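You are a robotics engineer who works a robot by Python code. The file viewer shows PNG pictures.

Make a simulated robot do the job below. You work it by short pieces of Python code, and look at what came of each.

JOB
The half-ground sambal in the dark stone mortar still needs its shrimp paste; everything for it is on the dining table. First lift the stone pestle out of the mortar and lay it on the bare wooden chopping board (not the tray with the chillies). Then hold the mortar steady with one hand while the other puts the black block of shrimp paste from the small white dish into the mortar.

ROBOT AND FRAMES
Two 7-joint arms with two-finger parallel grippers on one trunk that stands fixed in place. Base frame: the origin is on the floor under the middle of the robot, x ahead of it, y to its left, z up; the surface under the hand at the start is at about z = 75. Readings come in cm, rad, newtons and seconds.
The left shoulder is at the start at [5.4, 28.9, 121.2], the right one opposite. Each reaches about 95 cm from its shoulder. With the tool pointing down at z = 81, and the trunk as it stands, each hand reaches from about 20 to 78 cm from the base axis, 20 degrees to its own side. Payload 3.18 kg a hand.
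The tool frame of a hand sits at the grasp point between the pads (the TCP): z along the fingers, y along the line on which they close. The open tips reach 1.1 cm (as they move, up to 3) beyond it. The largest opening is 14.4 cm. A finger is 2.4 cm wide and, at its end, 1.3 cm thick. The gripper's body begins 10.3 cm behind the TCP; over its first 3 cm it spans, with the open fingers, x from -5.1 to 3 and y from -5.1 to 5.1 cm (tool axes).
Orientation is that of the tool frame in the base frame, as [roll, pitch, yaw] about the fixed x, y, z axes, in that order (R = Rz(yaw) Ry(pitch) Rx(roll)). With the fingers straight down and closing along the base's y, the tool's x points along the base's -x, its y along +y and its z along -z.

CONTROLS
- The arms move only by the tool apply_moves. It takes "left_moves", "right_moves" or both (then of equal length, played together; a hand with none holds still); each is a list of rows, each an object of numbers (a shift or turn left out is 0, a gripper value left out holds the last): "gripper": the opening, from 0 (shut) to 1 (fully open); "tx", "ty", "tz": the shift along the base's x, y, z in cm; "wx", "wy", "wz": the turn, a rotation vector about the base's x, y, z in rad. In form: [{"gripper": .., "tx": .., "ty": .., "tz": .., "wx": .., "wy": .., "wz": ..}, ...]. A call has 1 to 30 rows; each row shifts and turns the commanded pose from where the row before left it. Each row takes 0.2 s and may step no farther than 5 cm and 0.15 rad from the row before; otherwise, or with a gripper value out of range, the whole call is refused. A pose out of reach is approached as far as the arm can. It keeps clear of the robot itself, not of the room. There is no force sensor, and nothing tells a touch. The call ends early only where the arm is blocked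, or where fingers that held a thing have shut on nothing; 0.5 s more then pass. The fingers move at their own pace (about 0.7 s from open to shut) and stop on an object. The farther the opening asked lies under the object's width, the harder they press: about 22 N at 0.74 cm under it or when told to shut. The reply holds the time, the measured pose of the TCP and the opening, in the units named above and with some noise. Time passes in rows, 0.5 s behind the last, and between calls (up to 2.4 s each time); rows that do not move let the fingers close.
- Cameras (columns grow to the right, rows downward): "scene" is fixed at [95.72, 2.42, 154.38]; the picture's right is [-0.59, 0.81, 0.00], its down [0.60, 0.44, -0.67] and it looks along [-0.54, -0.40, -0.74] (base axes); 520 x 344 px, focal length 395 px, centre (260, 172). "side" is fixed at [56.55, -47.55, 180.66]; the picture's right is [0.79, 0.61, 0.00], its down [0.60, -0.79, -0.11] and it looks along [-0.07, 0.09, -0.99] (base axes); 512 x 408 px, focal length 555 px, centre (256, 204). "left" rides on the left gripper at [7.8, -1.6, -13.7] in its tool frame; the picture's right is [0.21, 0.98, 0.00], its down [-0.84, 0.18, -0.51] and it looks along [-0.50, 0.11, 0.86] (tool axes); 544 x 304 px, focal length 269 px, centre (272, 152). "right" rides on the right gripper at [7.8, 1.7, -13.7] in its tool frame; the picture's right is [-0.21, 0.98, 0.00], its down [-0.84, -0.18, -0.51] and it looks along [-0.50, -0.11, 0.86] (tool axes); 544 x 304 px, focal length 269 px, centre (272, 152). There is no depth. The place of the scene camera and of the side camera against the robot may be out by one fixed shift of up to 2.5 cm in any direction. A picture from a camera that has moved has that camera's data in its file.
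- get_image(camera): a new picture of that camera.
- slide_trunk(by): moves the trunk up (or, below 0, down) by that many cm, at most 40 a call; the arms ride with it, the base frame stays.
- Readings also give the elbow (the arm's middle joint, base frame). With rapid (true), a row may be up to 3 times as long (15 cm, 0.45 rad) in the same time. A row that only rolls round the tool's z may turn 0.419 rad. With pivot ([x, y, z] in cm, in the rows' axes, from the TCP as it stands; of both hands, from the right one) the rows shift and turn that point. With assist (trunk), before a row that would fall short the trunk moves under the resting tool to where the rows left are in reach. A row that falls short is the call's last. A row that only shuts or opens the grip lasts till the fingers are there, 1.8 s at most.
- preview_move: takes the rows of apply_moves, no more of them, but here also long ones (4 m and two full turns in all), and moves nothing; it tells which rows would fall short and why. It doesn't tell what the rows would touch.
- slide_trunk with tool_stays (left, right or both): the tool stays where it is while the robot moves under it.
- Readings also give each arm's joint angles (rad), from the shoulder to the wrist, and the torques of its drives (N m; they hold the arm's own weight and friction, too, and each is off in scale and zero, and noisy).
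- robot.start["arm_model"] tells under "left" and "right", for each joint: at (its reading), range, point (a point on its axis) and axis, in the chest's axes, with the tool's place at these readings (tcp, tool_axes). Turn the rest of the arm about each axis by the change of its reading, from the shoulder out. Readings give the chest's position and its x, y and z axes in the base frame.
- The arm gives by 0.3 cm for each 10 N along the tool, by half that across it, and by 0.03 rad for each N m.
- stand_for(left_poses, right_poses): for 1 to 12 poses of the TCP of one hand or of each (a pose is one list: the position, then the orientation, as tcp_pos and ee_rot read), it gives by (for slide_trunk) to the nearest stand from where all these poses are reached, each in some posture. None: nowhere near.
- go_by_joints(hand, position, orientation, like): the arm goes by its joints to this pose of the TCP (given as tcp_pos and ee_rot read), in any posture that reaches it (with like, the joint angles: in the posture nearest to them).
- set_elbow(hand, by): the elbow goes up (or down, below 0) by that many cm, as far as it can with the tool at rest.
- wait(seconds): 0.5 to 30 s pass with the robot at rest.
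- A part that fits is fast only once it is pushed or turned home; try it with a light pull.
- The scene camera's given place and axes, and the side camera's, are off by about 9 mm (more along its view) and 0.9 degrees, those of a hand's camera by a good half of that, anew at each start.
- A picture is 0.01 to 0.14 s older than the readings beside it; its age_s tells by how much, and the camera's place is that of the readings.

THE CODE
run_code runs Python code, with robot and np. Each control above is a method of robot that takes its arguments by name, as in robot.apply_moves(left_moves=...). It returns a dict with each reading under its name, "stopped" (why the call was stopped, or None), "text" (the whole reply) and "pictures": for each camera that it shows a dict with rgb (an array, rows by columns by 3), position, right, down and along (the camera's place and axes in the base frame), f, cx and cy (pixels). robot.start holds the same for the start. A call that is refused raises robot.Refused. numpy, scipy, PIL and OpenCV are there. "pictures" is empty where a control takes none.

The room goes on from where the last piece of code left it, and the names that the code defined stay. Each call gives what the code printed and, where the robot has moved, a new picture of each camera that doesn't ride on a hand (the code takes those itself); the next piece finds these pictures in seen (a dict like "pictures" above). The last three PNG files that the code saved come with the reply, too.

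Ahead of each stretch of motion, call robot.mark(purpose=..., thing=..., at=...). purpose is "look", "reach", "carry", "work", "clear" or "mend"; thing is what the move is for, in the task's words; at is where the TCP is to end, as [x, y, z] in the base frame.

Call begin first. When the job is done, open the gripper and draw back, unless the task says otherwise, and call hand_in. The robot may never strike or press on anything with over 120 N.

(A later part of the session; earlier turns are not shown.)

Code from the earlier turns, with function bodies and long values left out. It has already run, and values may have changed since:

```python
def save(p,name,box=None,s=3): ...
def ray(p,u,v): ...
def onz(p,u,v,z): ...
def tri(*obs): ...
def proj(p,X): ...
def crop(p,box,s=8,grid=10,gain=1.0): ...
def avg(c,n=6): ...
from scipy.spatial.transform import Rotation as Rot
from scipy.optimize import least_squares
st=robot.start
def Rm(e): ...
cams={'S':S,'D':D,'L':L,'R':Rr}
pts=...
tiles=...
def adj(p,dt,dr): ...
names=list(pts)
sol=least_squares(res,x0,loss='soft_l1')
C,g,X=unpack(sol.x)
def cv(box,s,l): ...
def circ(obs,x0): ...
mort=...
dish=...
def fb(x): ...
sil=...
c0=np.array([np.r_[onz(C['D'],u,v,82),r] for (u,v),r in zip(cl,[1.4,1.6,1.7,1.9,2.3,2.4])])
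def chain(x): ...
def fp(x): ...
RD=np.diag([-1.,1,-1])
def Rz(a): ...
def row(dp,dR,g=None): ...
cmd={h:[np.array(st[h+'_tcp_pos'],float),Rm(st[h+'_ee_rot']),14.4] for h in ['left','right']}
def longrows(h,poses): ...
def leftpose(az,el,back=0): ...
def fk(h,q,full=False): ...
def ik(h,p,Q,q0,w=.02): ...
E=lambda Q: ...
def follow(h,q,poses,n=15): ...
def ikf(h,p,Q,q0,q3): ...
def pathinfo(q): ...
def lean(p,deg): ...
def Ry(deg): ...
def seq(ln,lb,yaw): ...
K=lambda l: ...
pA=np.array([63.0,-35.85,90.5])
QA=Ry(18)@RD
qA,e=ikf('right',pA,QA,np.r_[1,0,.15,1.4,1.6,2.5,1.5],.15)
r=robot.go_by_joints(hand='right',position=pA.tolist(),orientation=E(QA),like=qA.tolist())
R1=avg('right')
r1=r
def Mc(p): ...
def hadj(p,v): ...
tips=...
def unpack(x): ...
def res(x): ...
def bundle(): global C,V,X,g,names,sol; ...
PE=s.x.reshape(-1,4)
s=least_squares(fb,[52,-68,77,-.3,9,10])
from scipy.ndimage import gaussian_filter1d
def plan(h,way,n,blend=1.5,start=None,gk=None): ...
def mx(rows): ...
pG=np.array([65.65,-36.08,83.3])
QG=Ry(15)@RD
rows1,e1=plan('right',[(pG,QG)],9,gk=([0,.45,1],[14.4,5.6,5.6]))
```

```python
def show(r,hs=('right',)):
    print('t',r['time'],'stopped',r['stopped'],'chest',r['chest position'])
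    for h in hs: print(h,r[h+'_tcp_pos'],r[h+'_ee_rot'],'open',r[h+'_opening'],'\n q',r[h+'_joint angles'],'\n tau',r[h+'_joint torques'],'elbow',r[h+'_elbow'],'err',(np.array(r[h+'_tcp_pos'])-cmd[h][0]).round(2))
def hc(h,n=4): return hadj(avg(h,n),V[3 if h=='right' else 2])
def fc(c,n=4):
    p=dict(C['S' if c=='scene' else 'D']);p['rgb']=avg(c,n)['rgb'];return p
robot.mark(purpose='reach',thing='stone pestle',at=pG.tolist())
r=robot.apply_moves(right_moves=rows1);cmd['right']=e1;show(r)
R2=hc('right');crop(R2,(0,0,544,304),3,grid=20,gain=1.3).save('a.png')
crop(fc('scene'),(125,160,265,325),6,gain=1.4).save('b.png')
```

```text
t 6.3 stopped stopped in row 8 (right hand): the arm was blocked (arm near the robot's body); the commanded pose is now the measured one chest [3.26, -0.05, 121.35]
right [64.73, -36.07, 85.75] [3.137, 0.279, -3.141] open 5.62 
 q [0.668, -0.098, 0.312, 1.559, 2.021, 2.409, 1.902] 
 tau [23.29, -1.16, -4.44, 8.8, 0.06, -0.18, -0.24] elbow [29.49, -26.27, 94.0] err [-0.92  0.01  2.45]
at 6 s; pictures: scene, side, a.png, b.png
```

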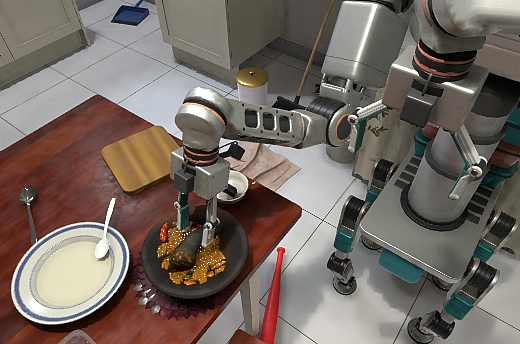

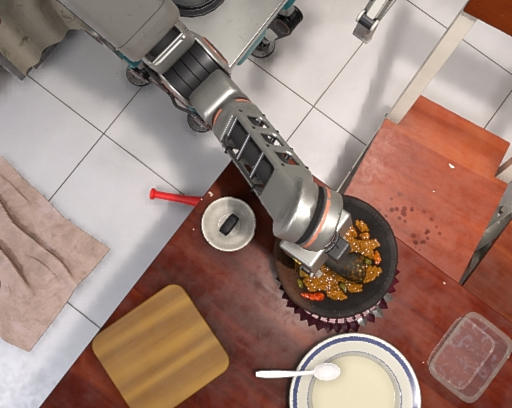

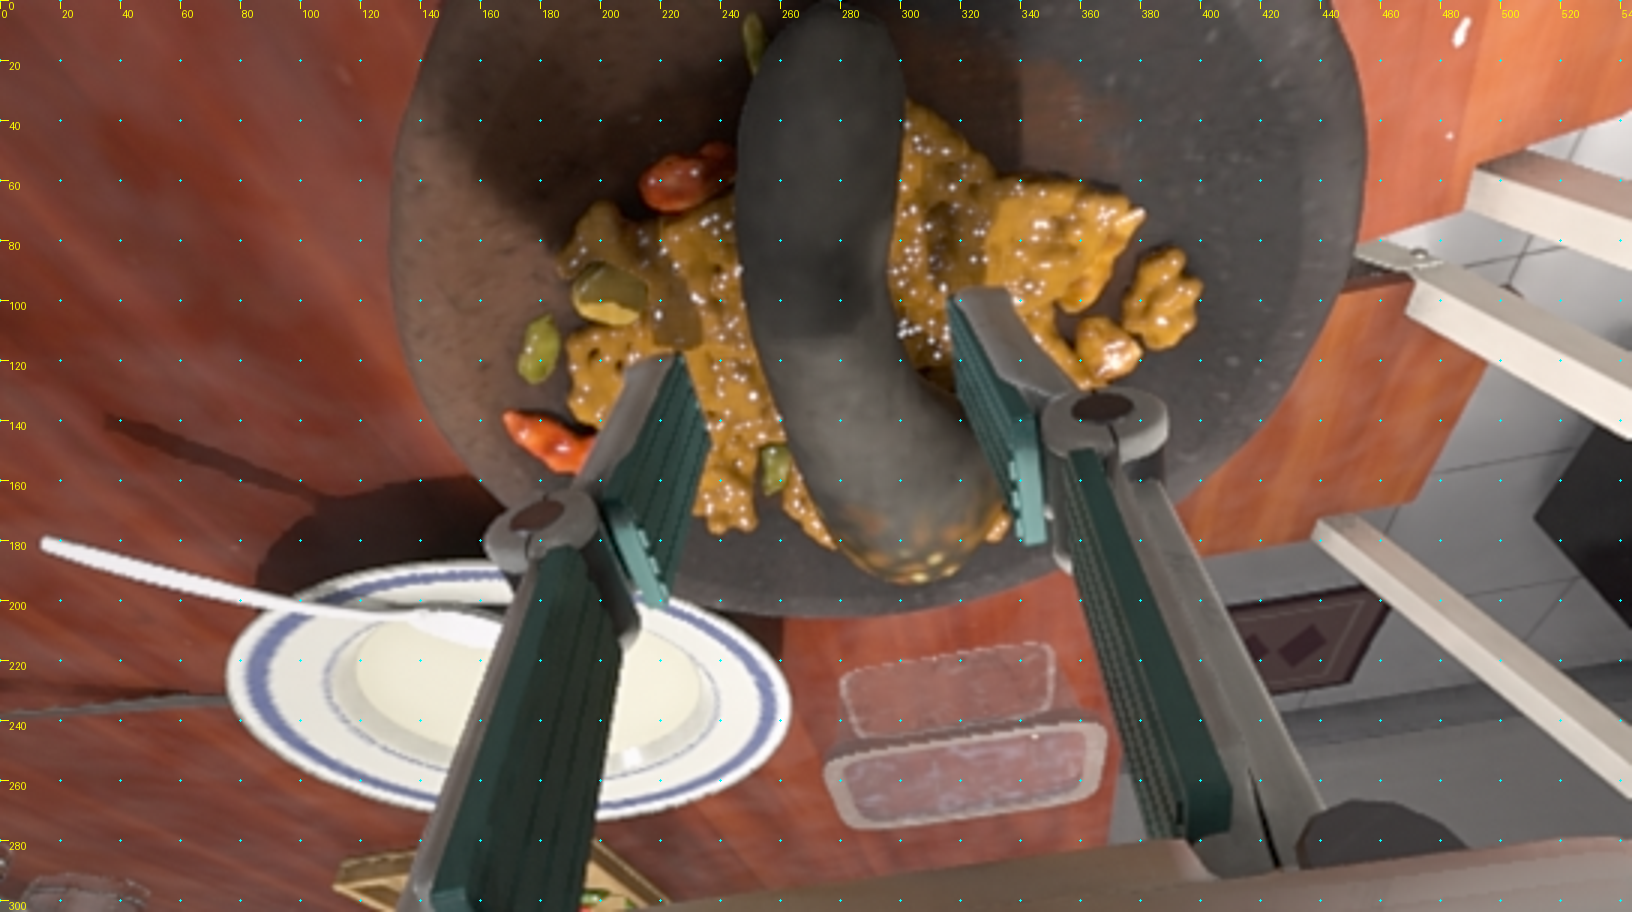

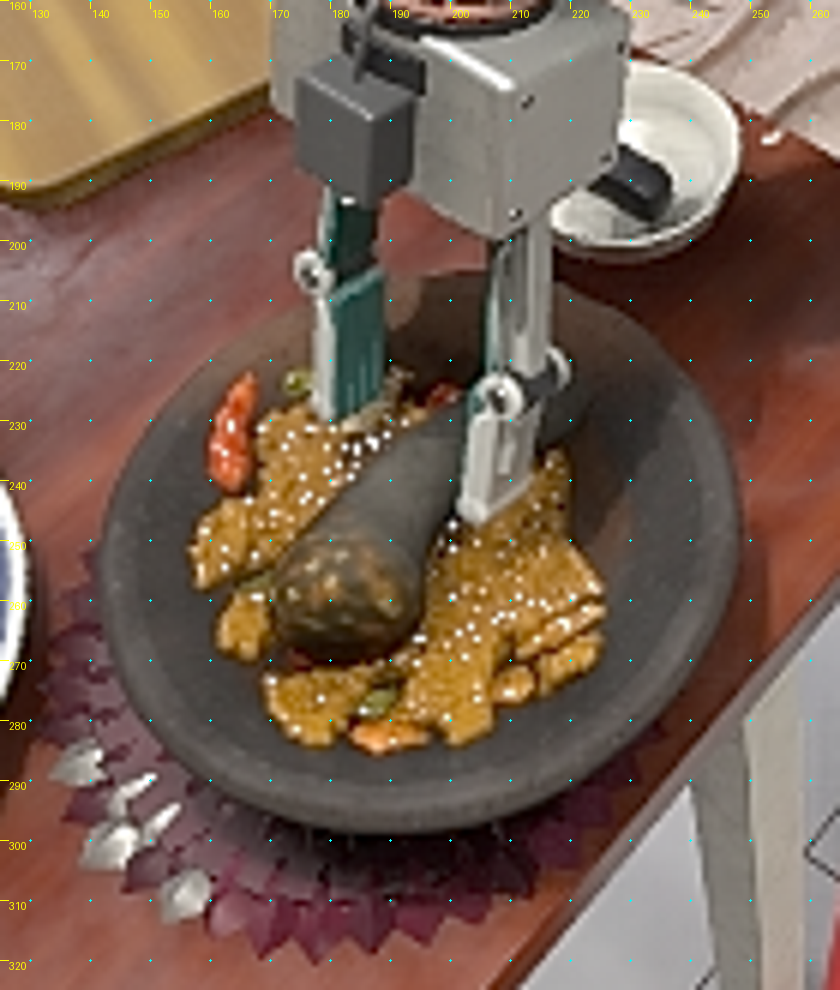

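```python
cmd['right']=[np.array(r['right_tcp_pos']),Rm(r['right_ee_rot']),5.6]
q1_=np.array(r1['right_joint angles']);q2_=np.array(r['right_joint angles'])
print('min norm:');follow('right',q1_,[fk('right',q2_)]);print(q2_)
print(robot.preview_move(right_moves=longrows('right',[(pG,QG)]))['text'])
for l in (12,8,4,0):
    Q=Ry(l)@RD;p=np.array([66.1+1.2*np.tan(np.radians(l)),-36.08,80.4])-2.95*Q[:,2]
    print(l,p.round(2),robot.preview_move(right_moves=plan('right',[(p,Q)],5)[0])['text']);follow('right',q2_,[(p,Q)])
print('idle',robot.preview_move(right_moves=plan('right',[(pG,QG)],30)[0])['text'])
p,Q=fk('right',q2_)
for q3 in (.3,.2,.1,0,-.1,-.2,-.3):
    q,e=ikf('right',p,Q,q2_,q3);T=np.array([fk('right',q2_+(q-q2_)*s)[0] for s in np.linspace(0,1,5)])
    print(q.round(2),round(e,2),fk('right',q,True)[2][3].round(2),'mid dev',(T[2]-p).round(2))
for dy in (.5,1,2,3,5,8):
    print(dy,robot.preview_move(right_moves=[dict(ty=dy)])['text'])
```

```text
min norm:
[ 64.7 -36.1  85.9] [ 0.66 -0.08  0.29  1.56  2.04  2.42  1.92] 0.0 [ 29.6 -26.8  94.1]
[ 0.668 -0.098  0.312  1.559  2.021  2.409  1.902]
every row is in reach
12 [ 65.74 -36.08  83.29] every row is in reach
[ 65.7 -36.1  83.3] [ 0.71 -0.1   0.33  1.41  2.04  2.34  1.96] 0.0 [ 30.7 -26.4  95.2]
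8 [ 65.86 -36.08  83.32] every row is in reach
[ 65.9 -36.1  83.3] [ 0.76 -0.07  0.3   1.33  1.99  2.41  1.93] 0.0 [ 32.  -27.3  96.4]
4 [ 65.98 -36.08  83.34] every row is in reach
[ 66.  -36.1  83.3] [ 0.8  -0.04  0.28  1.23  1.95  2.47  1.91] 0.0 [ 33.2 -28.2  97.8]
0 [ 66.1  -36.08  83.35] every row is in reach
[ 66.1 -36.1  83.4] [ 0.86 -0.02  0.26  1.12  1.92  2.51  1.9 ] 0.0 [ 34.4 -28.9  99.3]
idle every row is in reach
[ 0.66 -0.09  0.3   1.56  2.03  2.41  1.91] 0.0 [ 29.59 -26.64  94.15] mid dev [ 0. -0.  0.]
[0.64 0.   0.2  1.56 2.14 2.44 2.  ] 0.0 [ 29.07 -29.55  93.61] mid dev [ 0.09 -0.04  0.1 ]
[0.63 0.09 0.1  1.56 2.27 2.44 2.1 ] 0.0 [ 28.62 -32.56  93.46] mid dev [ 0.33 -0.12  0.35]
[0.62 0.18 0.   1.56 2.41 2.41 2.22] 0.0 [ 28.26 -35.57  93.72] mid dev [ 0.73 -0.2   0.77]
[ 0.63  0.27 -0.1   1.56  2.56  2.37  2.35] 0.0 [ 28.   -38.48  94.36] mid dev [ 1.27 -0.25  1.36]
[ 0.64  0.36 -0.2   1.56  2.72  2.31  2.49] 0.0 [ 27.83 -41.2   95.34] mid dev [ 1.93 -0.23  2.09]
[ 0.66  0.43 -0.29  1.56  2.85  2.25  2.6 ] 0.1 [ 27.79 -43.4   96.46] mid dev [ 2.59 -0.12  2.88]
0.5 every row is in reach
1 every row is in reach
2 every row is in reach
3 every row is in reach
5 every row is in reach
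8 every row is in reach
at 6 s; pictures: scene, side
```

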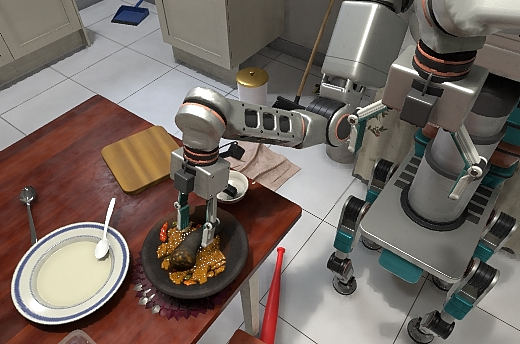

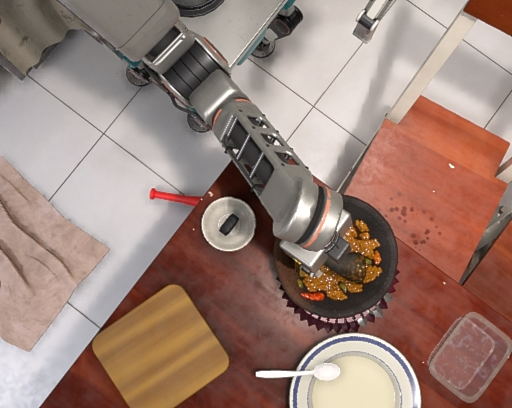

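```python
def jac(h,q):
    p,Q=fk(h,q);J=np.zeros((6,7))
    for i in range(7):
        d=np.zeros(7);d[i]=1e-5;a,B=fk(h,q+d);J[:,i]=np.r_[(a-p)/100,Rot.from_matrix(B@Q.T).as_rotvec()]/1e-5
    return J
def sim(h,q,rows,every=2,verbose=True):
    p,Q=fk(h,q);Q=Rot.from_matrix(Q).as_matrix();qs=[q]
    for i,r_ in enumerate(rows):
        for k in range(3):
            p=p+np.array([r_.get(k,0) for k in('tx','ty','tz')])/3;Q=Rot.from_rotvec(np.array([r_.get(k,0) for k in('wx','wy','wz')])/3).as_matrix()@Q
            q,e=ik(h,p,Q,q)
        qs.append(q)
        if verbose and(i%every==every-1 or i==len(rows)-1): print('  ',i+1,p.round(1),q.round(2),round(e,2),fk(h,q,True)[2][3].round(1))
    return np.array(qs)
def grasp(l):
    Q=Ry(l)@RD;return np.array([66.1+1.2*np.tan(np.radians(l)),-36.1,80.35])-2.95*Q[:,2],Q
for l,lc in ((5,12),(7,15)):
    print(l,lc)
    pG,QG=grasp(l)
    ra,ea=plan('right',[(pG,QG)],6);qs=sim('right',q2_,ra)
    rb,eb=plan('right',[(pG+[0,-1,7],Ry(lc)@RD),((52.3,-67.5,88),Ry(lc)@RD),((53,-68.4,80.8),QG)],24,start=ea,blend=2);qs=sim('right',qs[-1],rb)
    print(mx(rb),robot.preview_move(right_moves=ra+rb)['text'])
```

```text
5 12
   2 [ 65.  -36.1  85.3] [ 0.7  -0.08  0.3   1.49  2.    2.43  1.9 ] 0.0 [ 30.4 -26.8  94.9]
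   4 [ 65.7 -36.1  84. ] [ 0.76 -0.06  0.29  1.34  1.97  2.45  1.91] 0.0 [ 32.  -27.6  96.5]
   6 [ 66.  -36.1  83.4] [ 0.79 -0.05  0.29  1.26  1.96  2.46  1.92] 0.0 [ 32.9 -28.   97.4]
   2 [ 66.  -36.2  84.2] [ 0.79 -0.05  0.28  1.28  1.95  2.48  1.9 ] 0.0 [ 32.9 -28.1  97.4]
   4 [ 66.  -36.5  86.5] [ 0.79 -0.03  0.26  1.36  1.92  2.55  1.85] 0.0 [ 32.8 -28.6  97.3]
   6 [ 65.7 -37.6  89.5] [0.78 0.01 0.24 1.45 1.89 2.66 1.76] 0.0 [ 32.7 -29.8  97.2]
   8 [ 64.  -41.4  90.1] [0.75 0.09 0.25 1.51 1.89 2.76 1.66] 0.0 [ 31.7 -32.8  96.4]
   10 [ 61.6 -46.7  89.7] [0.7  0.19 0.29 1.54 1.92 2.81 1.56] 0.0 [ 30.1 -36.5  95.7]
   12 [ 59.1 -52.4  89.3] [0.66 0.27 0.36 1.55 1.97 2.82 1.48] 0.0 [ 28.5 -39.9  95.4]
   14 [ 56.5 -58.1  88.8] [0.64 0.35 0.46 1.52 2.03 2.79 1.41] 0.0 [ 27.2 -42.6  95.5]
   16 [ 54.2 -63.4  88.4] [0.63 0.4  0.56 1.47 2.08 2.72 1.35] 0.0 [ 26.4 -44.7  96.1]
   18 [ 52.7 -67.1  87.2] [0.65 0.43 0.63 1.38 2.12 2.62 1.34] 0.0 [ 26.4 -45.8  96.8]
   20 [ 52.7 -68.   84. ] [0.68 0.41 0.67 1.27 2.13 2.48 1.39] 0.0 [ 27.4 -45.1  97.1]
   22 [ 52.9 -68.3  81.7] [0.71 0.39 0.69 1.18 2.14 2.38 1.44] 0.0 [ 28.  -44.8  97.5]
   24 [ 53.  -68.4  80.9] [0.72 0.39 0.69 1.15 2.14 2.34 1.46] 0.0 [ 28.3 -44.7  97.7]
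(np.float64(3.15), np.float64(0.028)) every row is in reach
7 15
   2 [ 65.  -36.1  85.3] [ 0.69 -0.09  0.31  1.5   2.01  2.42  1.91] 0.0 [ 30.3 -26.7  94.8]
   4 [ 65.6 -36.1  84. ] [ 0.74 -0.07  0.3   1.37  1.99  2.43  1.92] 0.0 [ 31.6 -27.3  96. ]
   6 [ 65.9 -36.1  83.4] [ 0.77 -0.06  0.3   1.31  1.98  2.43  1.93] 0.0 [ 32.3 -27.6  96.8]
   2 [ 65.9 -36.2  84.2] [ 0.76 -0.06  0.29  1.33  1.97  2.45  1.91] 0.0 [ 32.2 -27.7  96.7]
   4 [ 65.9 -36.5  86.5] [ 0.76 -0.05  0.28  1.41  1.95  2.51  1.87] 0.0 [ 32.1 -28.   96.5]
   6 [ 65.6 -37.6  89.4] [ 0.75 -0.02  0.26  1.5   1.93  2.59  1.8 ] 0.0 [ 32.  -29.   96.4]
   8 [ 64.  -41.4  90.1] [0.72 0.05 0.29 1.56 1.94 2.67 1.7 ] 0.0 [ 31.1 -31.8  95.6]
   10 [ 61.6 -46.7  89.7] [0.68 0.15 0.34 1.6  1.97 2.72 1.61] 0.0 [ 29.7 -35.3  94.9]
   12 [ 59.1 -52.4  89.3] [0.64 0.24 0.41 1.6  2.03 2.73 1.52] 0.0 [ 28.2 -38.7  94.6]
   14 [ 56.5 -58.1  88.8] [0.62 0.32 0.51 1.57 2.09 2.71 1.45] 0.0 [ 26.9 -41.6  94.8]
   16 [ 54.2 -63.4  88.4] [0.61 0.38 0.6  1.51 2.14 2.66 1.39] 0.0 [ 26.1 -44.1  95.4]
   18 [ 52.6 -67.1  87.1] [0.63 0.41 0.67 1.42 2.18 2.58 1.36] 0.0 [ 26.  -45.3  96.1]
   20 [ 52.7 -68.   84. ] [0.66 0.4  0.69 1.31 2.18 2.45 1.41] 0.0 [ 26.8 -44.9  96.5]
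   22 [ 52.9 -68.3  81.7] [0.68 0.39 0.7  1.22 2.18 2.36 1.45] 0.0 [ 27.5 -44.6  96.9]
   24 [ 53.  -68.4  80.9] [0.69 0.39 0.71 1.18 2.18 2.33 1.47] 0.0 [ 27.8 -44.5  97.1]
(np.float64(3.15), np.float64(0.031)) every row is in reach
at 6 s; pictures: scene, side
```

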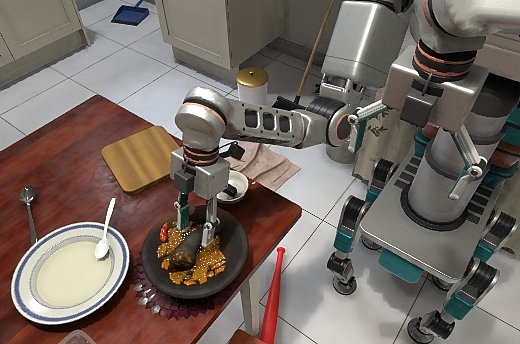

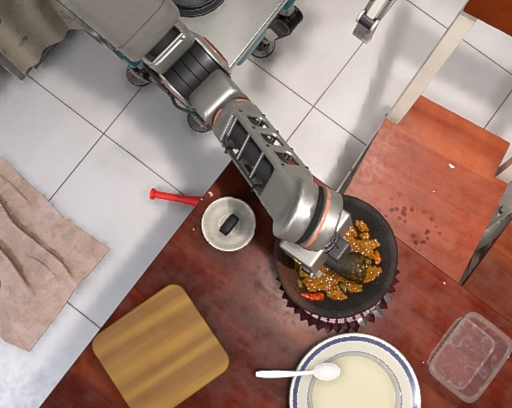

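```python
def tipfit(p,pos,rot,obs):
    f=lambda x:np.concatenate([proj(p,np.array(pos)+Rm(rot)@[a*1.2,b*x[0]+x[2],x[1]])-uv for a,b,uv in obs])
    s=least_squares(f,[2.8,2.8,0]);return s.x.round(2),s.fun.round(1)
print(tipfit(R2,r['right_tcp_pos'],r['right_ee_rot'],[(1,1,(316,101)),(1,-1,(227.5,118)),(-1,-1,(237,144)),(-1,1,(318,131))]))
for uv in [(738,200),(742,290),(760,380),(785,460),(897,230),(888,300),(897,350)]: print(onz(R2,uv[0]/3,uv[1]/3,81.6).round(2))
pG,QG=grasp(5)
ra,ea=plan('right',[(pG,QG)],5)
robot.mark(purpose='reach',thing='stone pestle',at=pG.tolist())
r=robot.apply_moves(right_moves=ra);cmd['right']=ea;show(r)
R3=hc('right');crop(R3,(0,0,544,304),3,grid=20,gain=1.3).save('a.png')
crop(fc('scene'),(125,160,265,325),6,gain=1.4).save('b.png')
```

```text
(array([ 2.89,  3.15, -0.06]), array([-1.6, -2.7, -0.1, -1.7,  0.4,  3.2,  1.2,  0.4]))
[ 61.72 -36.97  81.6 ]
[ 63.8  -37.46  81.6 ]
[ 66.4  -37.73  81.6 ]
[ 69.29 -37.79  81.6 ]
[ 63.16 -33.93  81.6 ]
[ 64.86 -34.36  81.6 ]
[ 66.33 -34.35  81.6 ]
t 7.6 stopped None chest [3.3, -0.05, 121.34]
right [66.23, -36.09, 83.17] [-3.14, 0.089, -3.139] open 5.62 
 q [0.796, -0.056, 0.298, 1.255, 1.953, 2.445, 1.918] 
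 tau [26.28, -0.57, -3.8, 8.76, -0.12, 0.0, -0.09] elbow [32.91, -27.68, 97.44] err [ 0.28  0.01 -0.12]
at 9 s; pictures: scene, side, a.png, b.png
```

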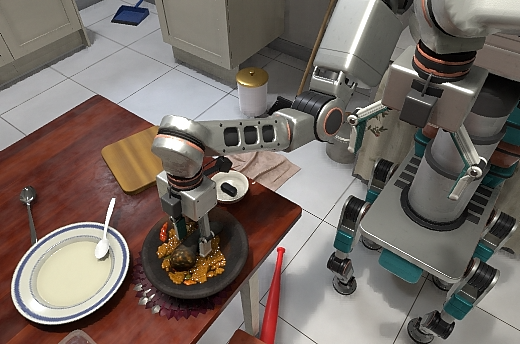

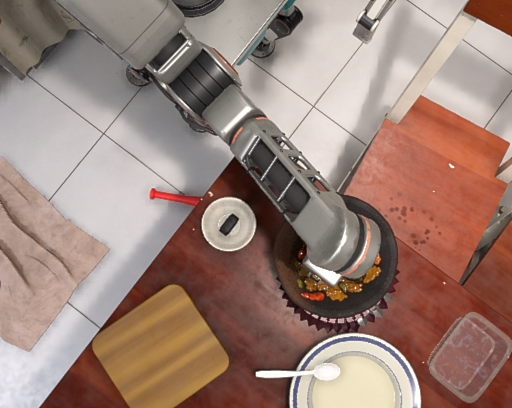

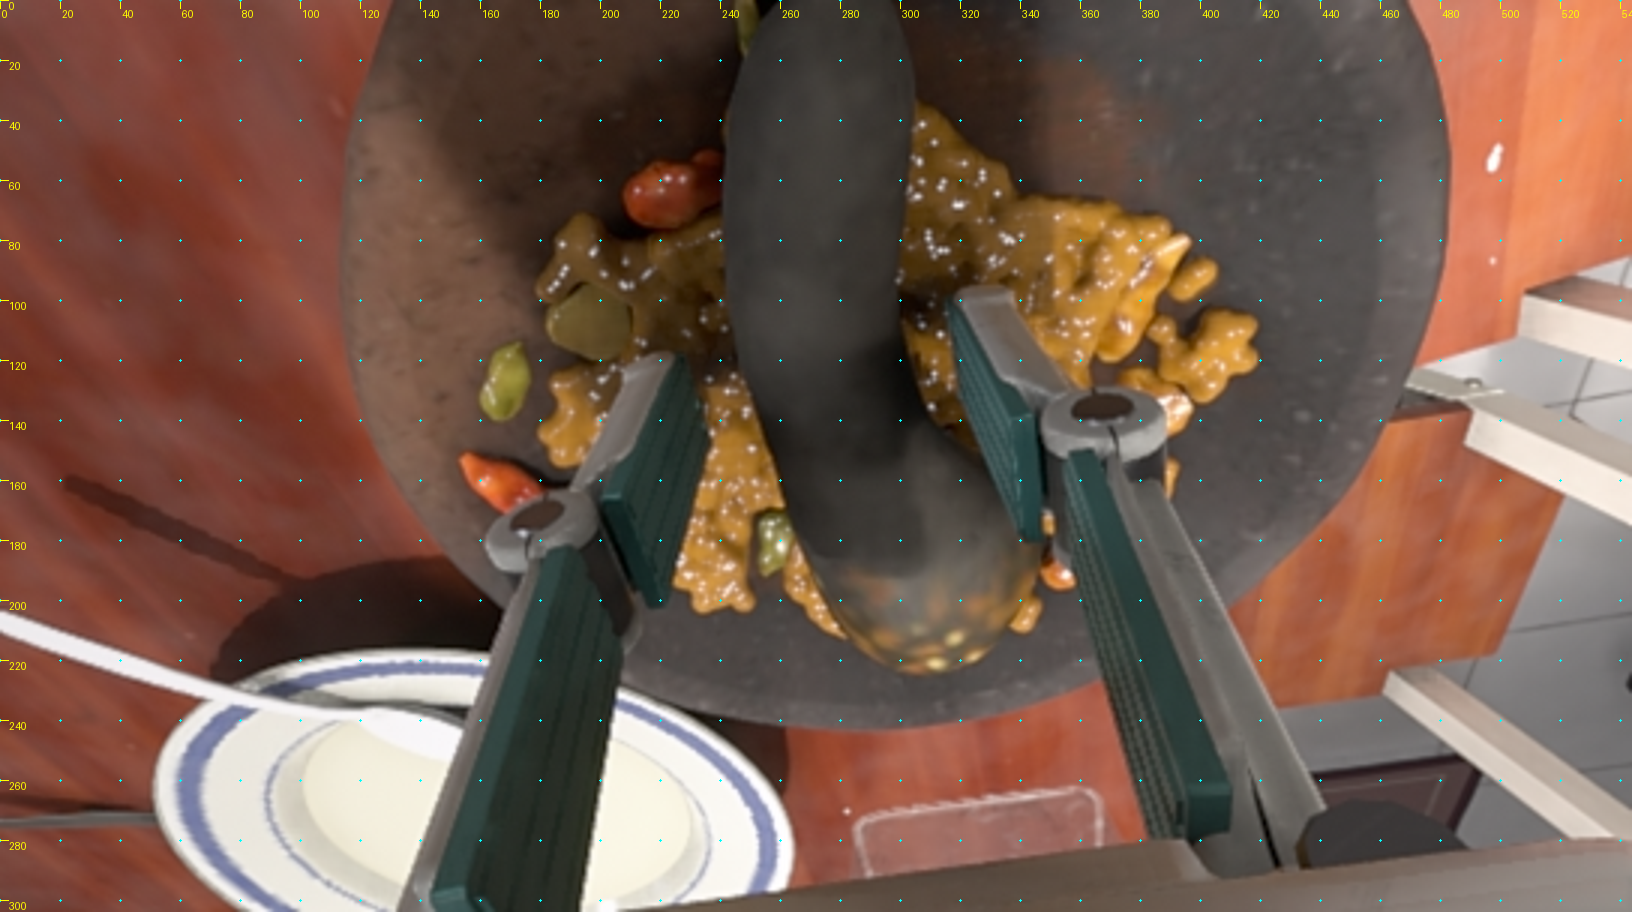

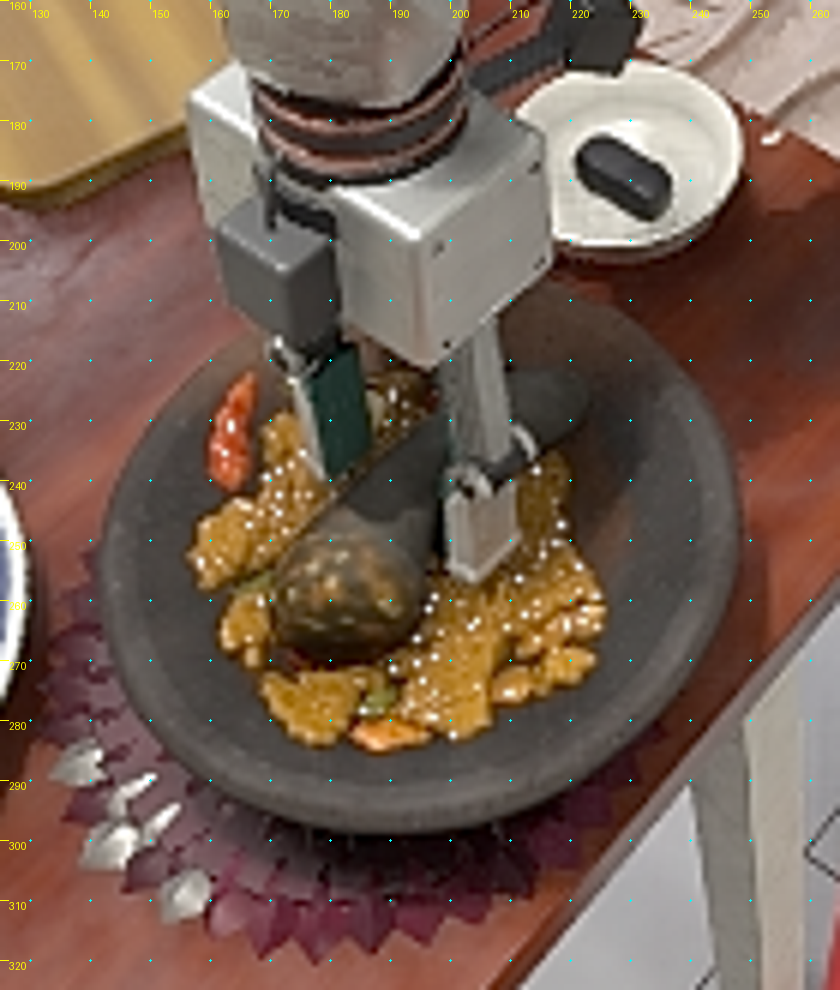

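```python
cmd['right'][0]=np.array(r['right_tcp_pos'])+[-.15,0,.45]
robot.mark(purpose='reach',thing='stone pestle',at=cmd['right'][0].tolist())
r=robot.apply_moves(right_moves=[dict(tx=-.15,tz=.45),dict(gripper=4.2/14.4),dict(gripper=0)]);cmd['right'][2]=0;show(r)
R4=hc('right');crop(R4,(0,0,544,304),3,grid=20,gain=1.3).save('a.png')
crop(fc('scene'),(125,160,265,325),6,gain=1.4).save('b.png');r4=r
```

```text
t 10.4 stopped None chest [3.29, -0.04, 121.35]
right [65.94, -36.04, 83.82] [3.141, 0.087, -3.139] open 3.63 
 q [0.798, -0.054, 0.291, 1.264, 1.936, 2.478, 1.895] 
 tau [25.73, -0.61, -3.96, 8.42, -0.17, -0.2, -0.21] elbow [32.97, -27.63, 97.57] err [-0.14  0.05  0.2 ]
at 12 s; pictures: scene, side, a.png, b.png
```

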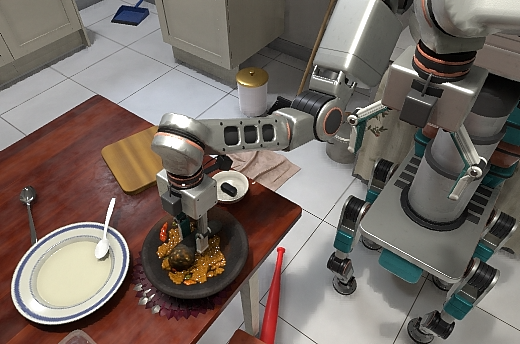

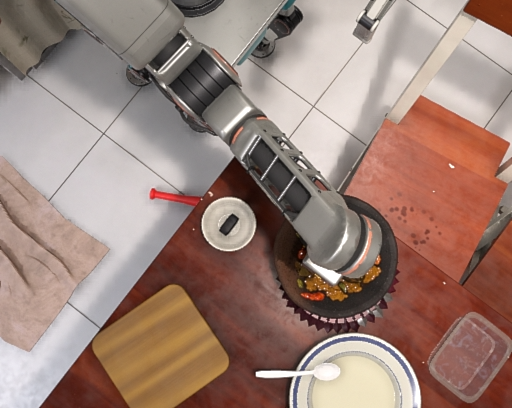

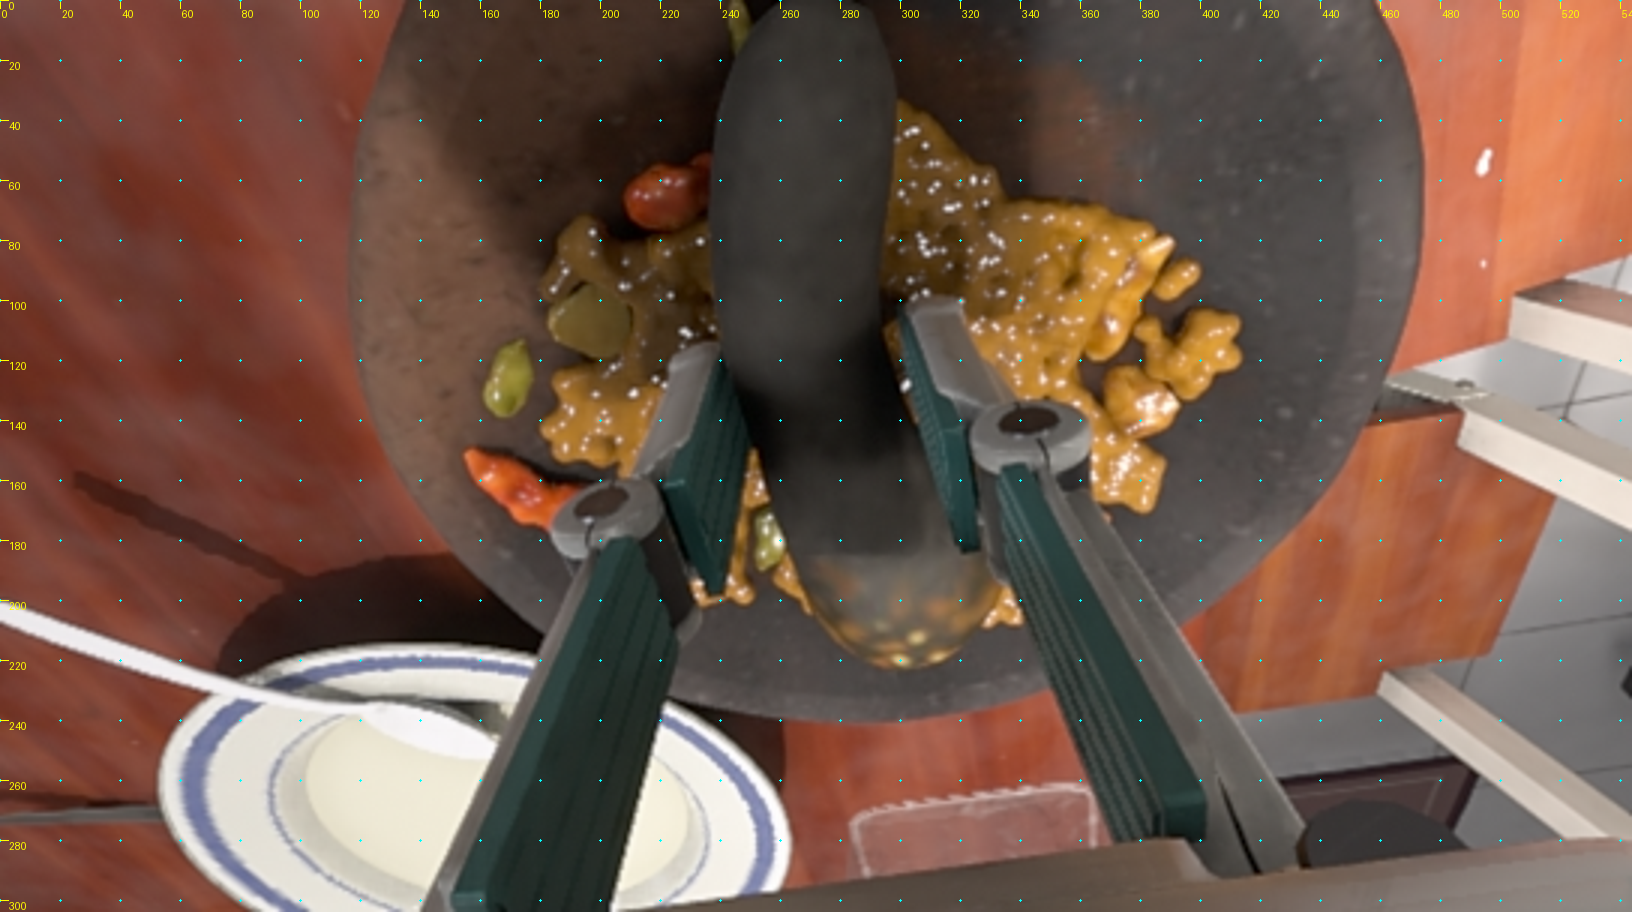

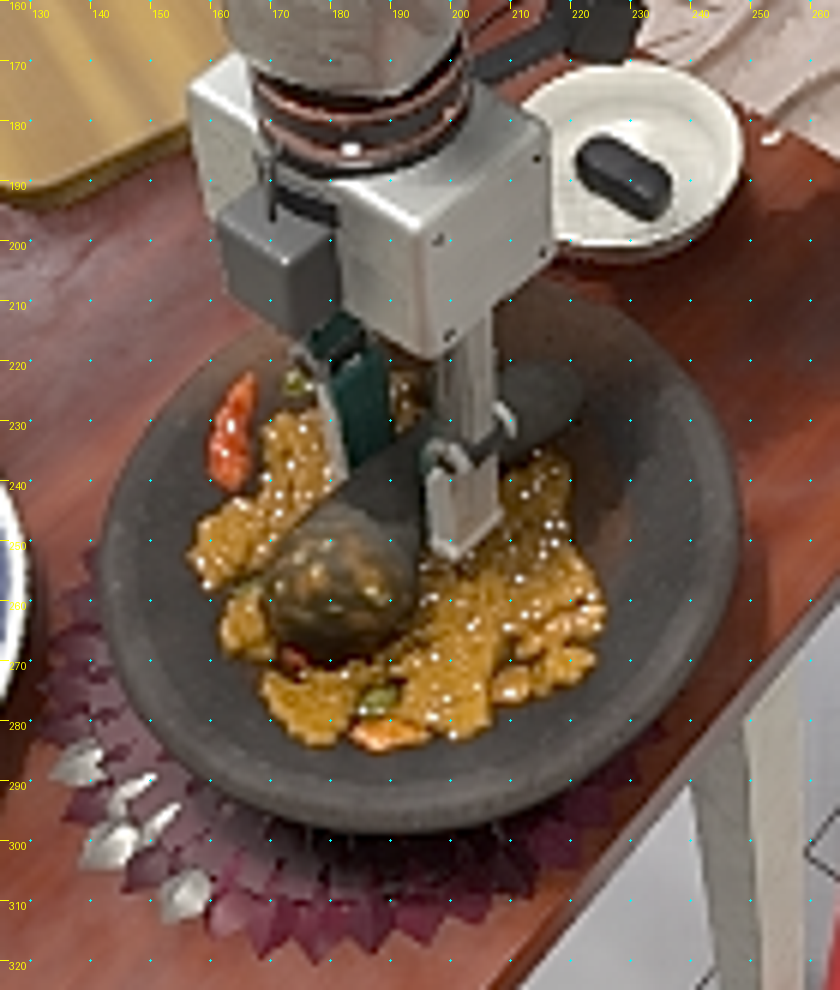

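```python
cmd['right'][0]=np.array([66.0,-36.07,83.75])
rb,eb=plan('right',[(np.array([66,-37,90.]),Ry(13)@RD)],8)
robot.mark(purpose='carry',thing='stone pestle',at=[53,-68.4,81.1])
r=robot.apply_moves(right_moves=rb);cmd['right']=eb;show(r);r5=r
R5=hc('right');crop(R5,(0,0,544,304),3,grid=20,gain=1.3).save('a.png')
S5=fc('scene');D5=fc('side')
crop(S5,(125,160,265,325),6,gain=1.4).save('b.png');crop(D5,(260,180,410,340),6,gain=1.4).save('c.png')
```

```text
t 13.9 stopped None chest [3.32, -0.06, 121.33]
right [65.94, -36.89, 89.83] [3.14, 0.22, 3.141] open 3.63 
 q [0.777, -0.007, 0.236, 1.473, 1.897, 2.653, 1.775] 
 tau [28.39, 0.43, -4.83, 8.87, 0.07, -0.04, -0.23] elbow [32.85, -29.46, 97.21] err [-0.06  0.11 -0.17]
at 15 s; pictures: scene, side, a.png, b.png, c.png
```

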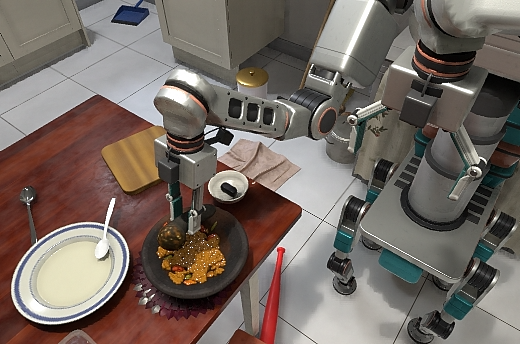

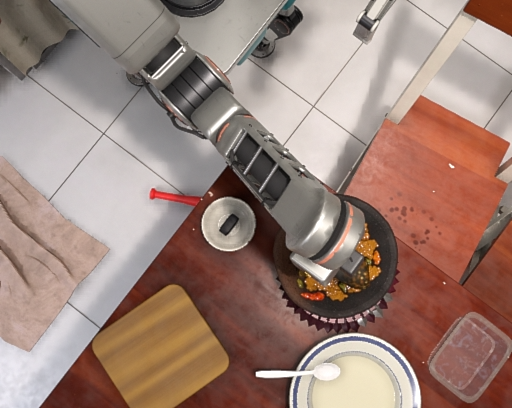

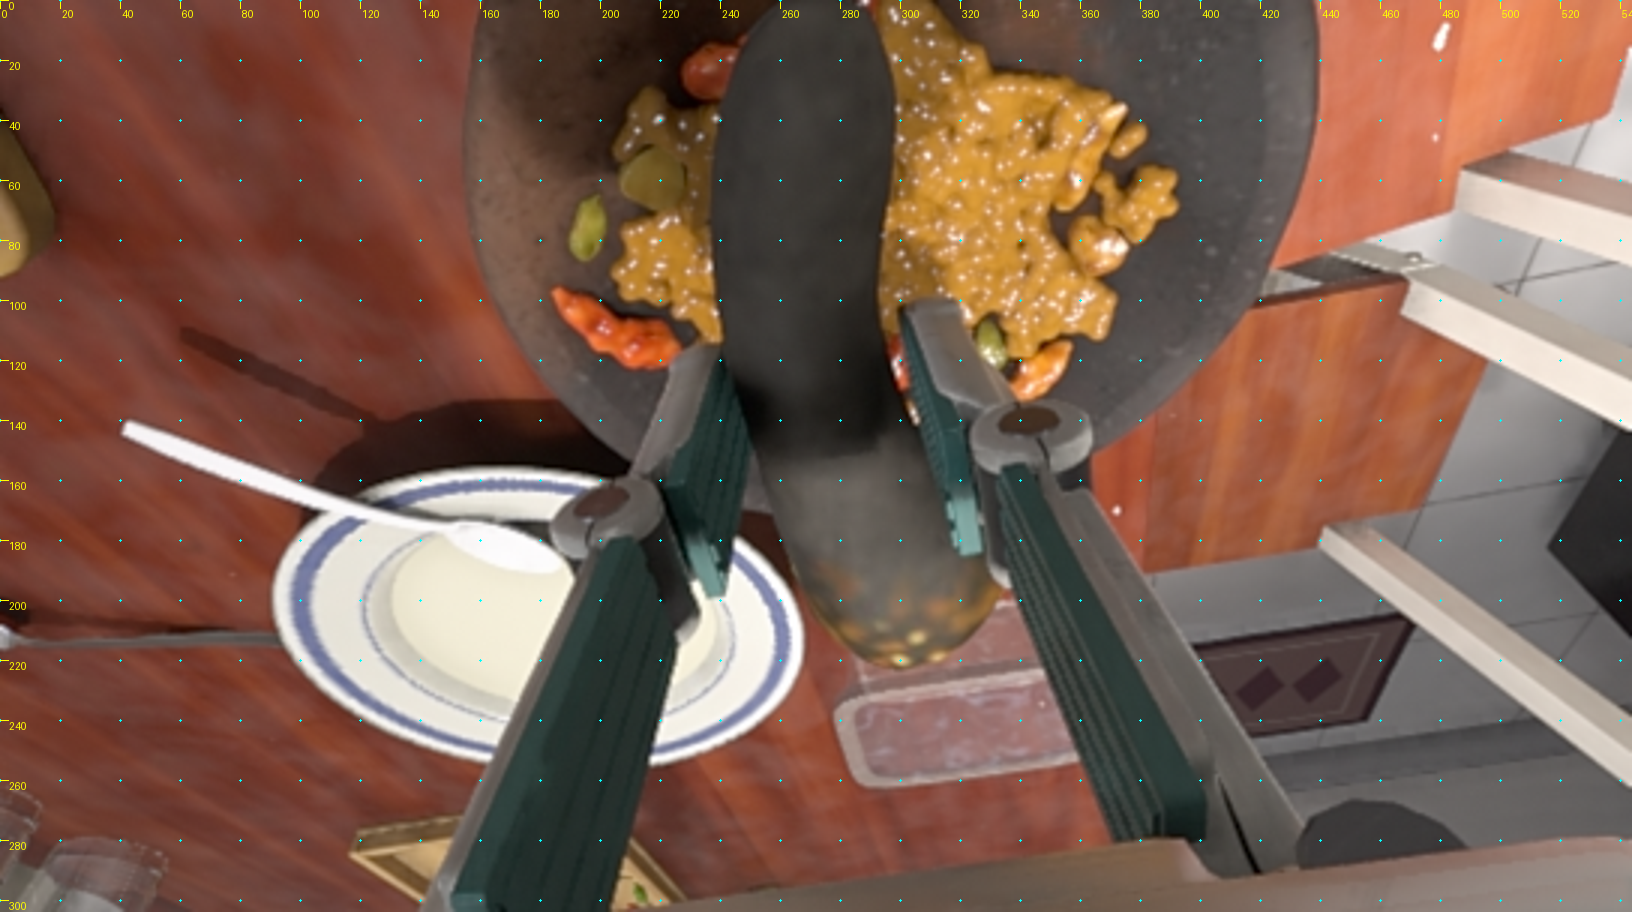

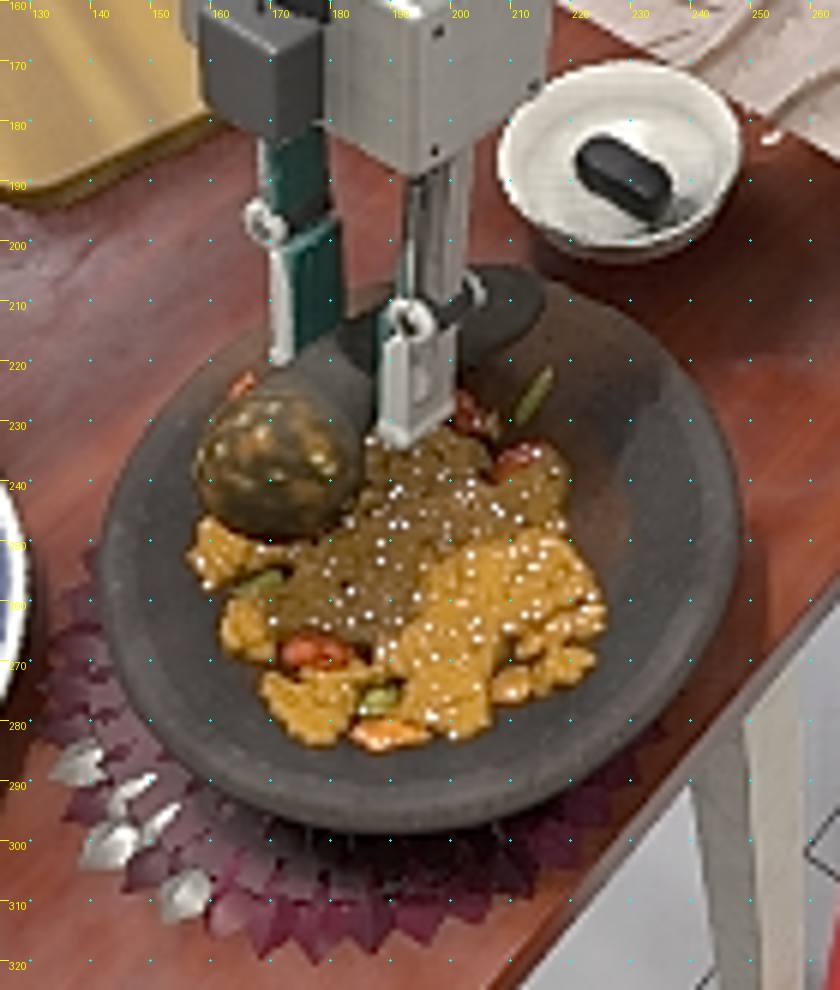

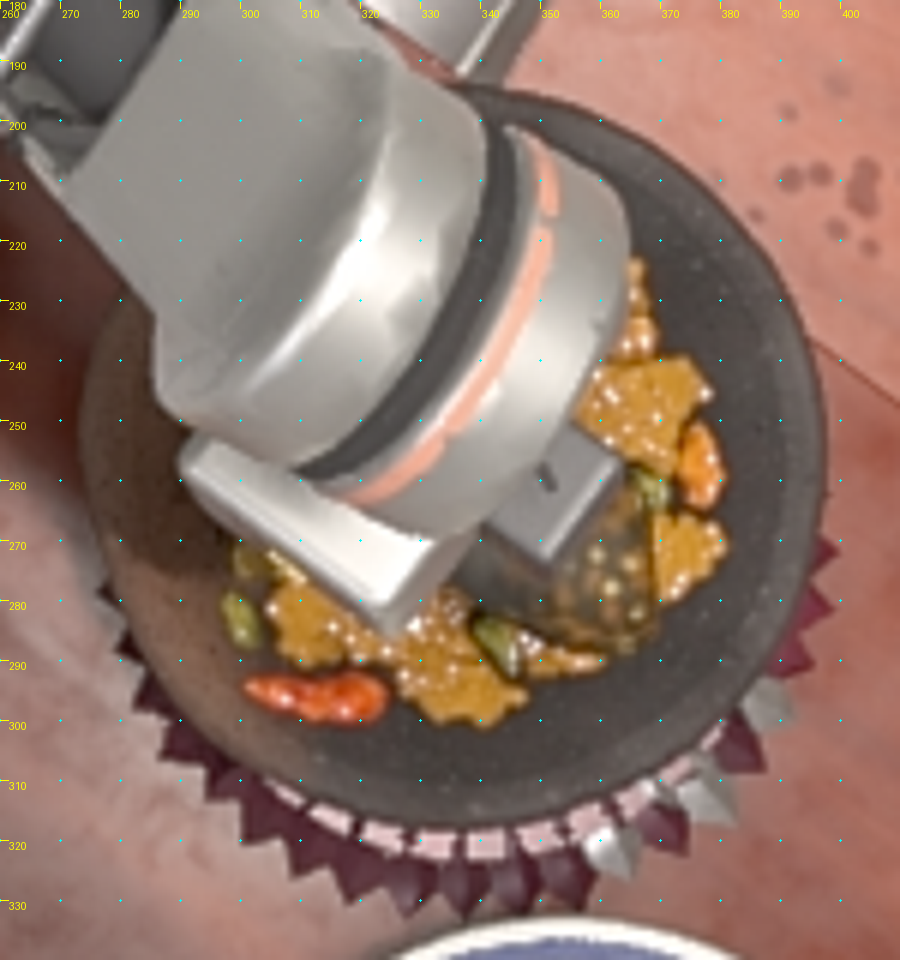

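```python
C['R5']=R5;C['S5']=S5;C['D5']=D5
sil5={'R5':cv((0,0),3,[(780,3),(745,40),(720,120),(711,220),(718,330),(760,480),(800,590),(835,643),(900,668),(960,650),(995,600),(879,300),(885,210),(896,110),(885,40)]),
'S5':cv((125,160),6,[(196,470),(215,515),(280,539),(340,515),(360,475),(215,405),(255,365),(510,265),(540,280),(545,305),(520,335),(480,352)]),
'D5':cv((260,180),6,[(500,620),(560,645),(620,657),(652,560),(640,500)])}
T4=(np.array(r4['right_tcp_pos']),Rm(r4['right_ee_rot']));T5=(np.array(r5['right_tcp_pos']),Rm(r5['right_ee_rot']))
PT=(PE[:,:3]-T4[0])@T4[1]
def inhand(x): return Rot.from_rotvec(x[3:]).apply(PT-PT[2])+PT[2]+x[:3]
def silres(W,sl):
    ch=chain(np.c_[W,PE[:,3]].ravel());r=[]
    for c,l in sl.items():
        for u,v in l:
            o,d=ray(C[c],u,v);w=ch[:,:3]-o
            r.append((np.linalg.norm(w-np.outer(w@d,d),axis=1)-ch[:,3]).min())
    return np.array(r)
s=least_squares(lambda x:np.r_[silres(inhand(x)@T5[1].T+T5[0],sil5),.1*x[:3],.5*x[3:]],np.zeros(6),loss='soft_l1',f_scale=.1)
print(s.x.round(2),s.fun.round(2));PH=inhand(s.x)
for l in (3,5,7): print(l,((PH@(Ry(l)@RD).T)[:,2]-PE[:,3]).round(2))
QB=Rz(.47)@Ry(5)@RD;pB=np.array([52.8,-68.1,81.2])
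rc,ec=plan('right',[((53.2,-67,88.3),Ry(8)@QB),(pB,QB)],20,blend=2.5)
sim('right',np.array(r['right_joint angles']),rc);print(mx(rc),robot.preview_move(right_moves=rc)['text'])
```

```text
[ 0.05 -0.39 -0.36 -0.01  0.04  0.02] [ 0.11  0.05  0.04 -0.11  0.07 -0.06 -0.13  0.01  0.14  0.14 -0.01  0.03  0.1  -0.12 -0.02  0.08  0.18  0.14  0.21  0.09  0.03  0.38 -0.21  0.11
  0.14 -0.05 -0.04  0.1  -0.22  0.26 -0.54 -0.14  0.   -0.04 -0.04 -0.    0.02  0.01]
3 [-3.44 -3.69 -3.49 -3.36 -3.64 -4.12]
5 [-3.63 -3.82 -3.52 -3.31 -3.53 -3.97]
7 [-3.82 -3.95 -3.55 -3.26 -3.42 -3.82]
   2 [ 65.5 -37.9  90. ] [0.77 0.01 0.24 1.48 1.9  2.67 1.74] 0.0 [ 32.4 -30.1  96.8]
   4 [ 64.4 -40.5  89.9] [0.74 0.07 0.25 1.51 1.92 2.72 1.65] 0.0 [ 31.7 -32.2  96.3]
   6 [ 62.6 -44.6  89.6] [0.71 0.16 0.26 1.54 1.97 2.77 1.52] 0.0 [ 30.5 -35.6  95.7]
   8 [ 60.4 -49.7  89.3] [0.67 0.26 0.31 1.54 2.04 2.79 1.38] 0.0 [ 28.9 -39.4  95.4]
   10 [ 58.  -55.4  89. ] [0.64 0.36 0.38 1.52 2.14 2.77 1.24] 0.0 [ 27.2 -42.9  95.6]
   12 [ 55.6 -61.1  88.7] [0.62 0.45 0.45 1.46 2.22 2.72 1.11] 0.0 [ 25.8 -45.9  96.3]
   14 [ 53.6 -65.7  87.9] [0.62 0.51 0.52 1.37 2.29 2.64 1.  ] 0.0 [ 25.1 -47.9  97.2]
   16 [ 52.9 -67.5  84.9] [0.64 0.5  0.55 1.26 2.29 2.54 1.  ] 0.0 [ 25.6 -47.8  97.5]
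   18 [ 52.7 -68.   82.2] [0.66 0.48 0.57 1.16 2.28 2.45 1.03] 0.0 [ 26.3 -47.3  97.8]
   20 [ 52.7 -68.1  81.3] [0.67 0.48 0.57 1.12 2.28 2.41 1.04] 0.0 [ 26.6 -47.2  98. ]
(np.float64(3.13), np.float64(0.045)) every row is in reach
at 18 s; pictures: scene, side
```

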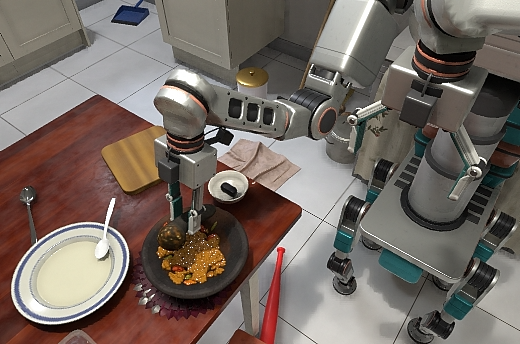

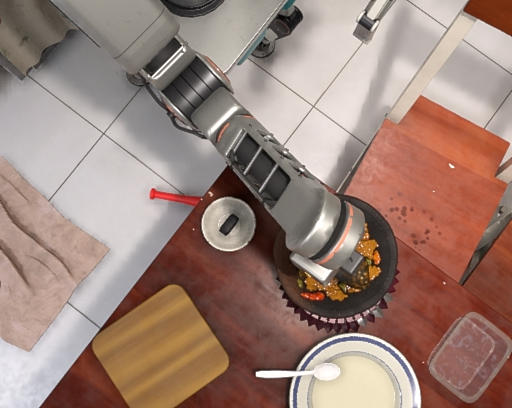

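```python
QB=Rz(.47)@Ry(6.5)@RD;pB=np.array([52.8,-68.1,80.95])
rc,ec=plan('right',[((53.2,-67,88.3),Ry(7)@QB),(pB,QB)],20,blend=2.5)
robot.mark(purpose='carry',thing='stone pestle',at=pB.tolist())
r=robot.apply_moves(right_moves=rc);cmd['right']=ec;show(r);r6=r
R6=hc('right');crop(R6,(0,0,544,304),3,grid=20,gain=1.3).save('a.png')
S6=fc('scene');D6=fc('side')
crop(S6,(85,100,265,325),5,gain=1.4).save('b.png');crop(D6,(80,180,410,408),4,grid=20,gain=1.4).save('c.png')
```

```text
t 22.3 stopped None chest [3.26, -0.01, 121.38]
right [52.88, -68.02, 81.07] [-3.138, 0.117, -2.674] open 3.63 
 q [0.667, 0.466, 0.606, 1.143, 2.292, 2.4, 1.037] 
 tau [20.28, 10.97, -1.89, 7.63, -0.11, 0.06, -0.13] elbow [26.62, -46.82, 97.61] err [0.08 0.08 0.12]
at 24 s; pictures: scene, side, a.png, b.png, c.png
```

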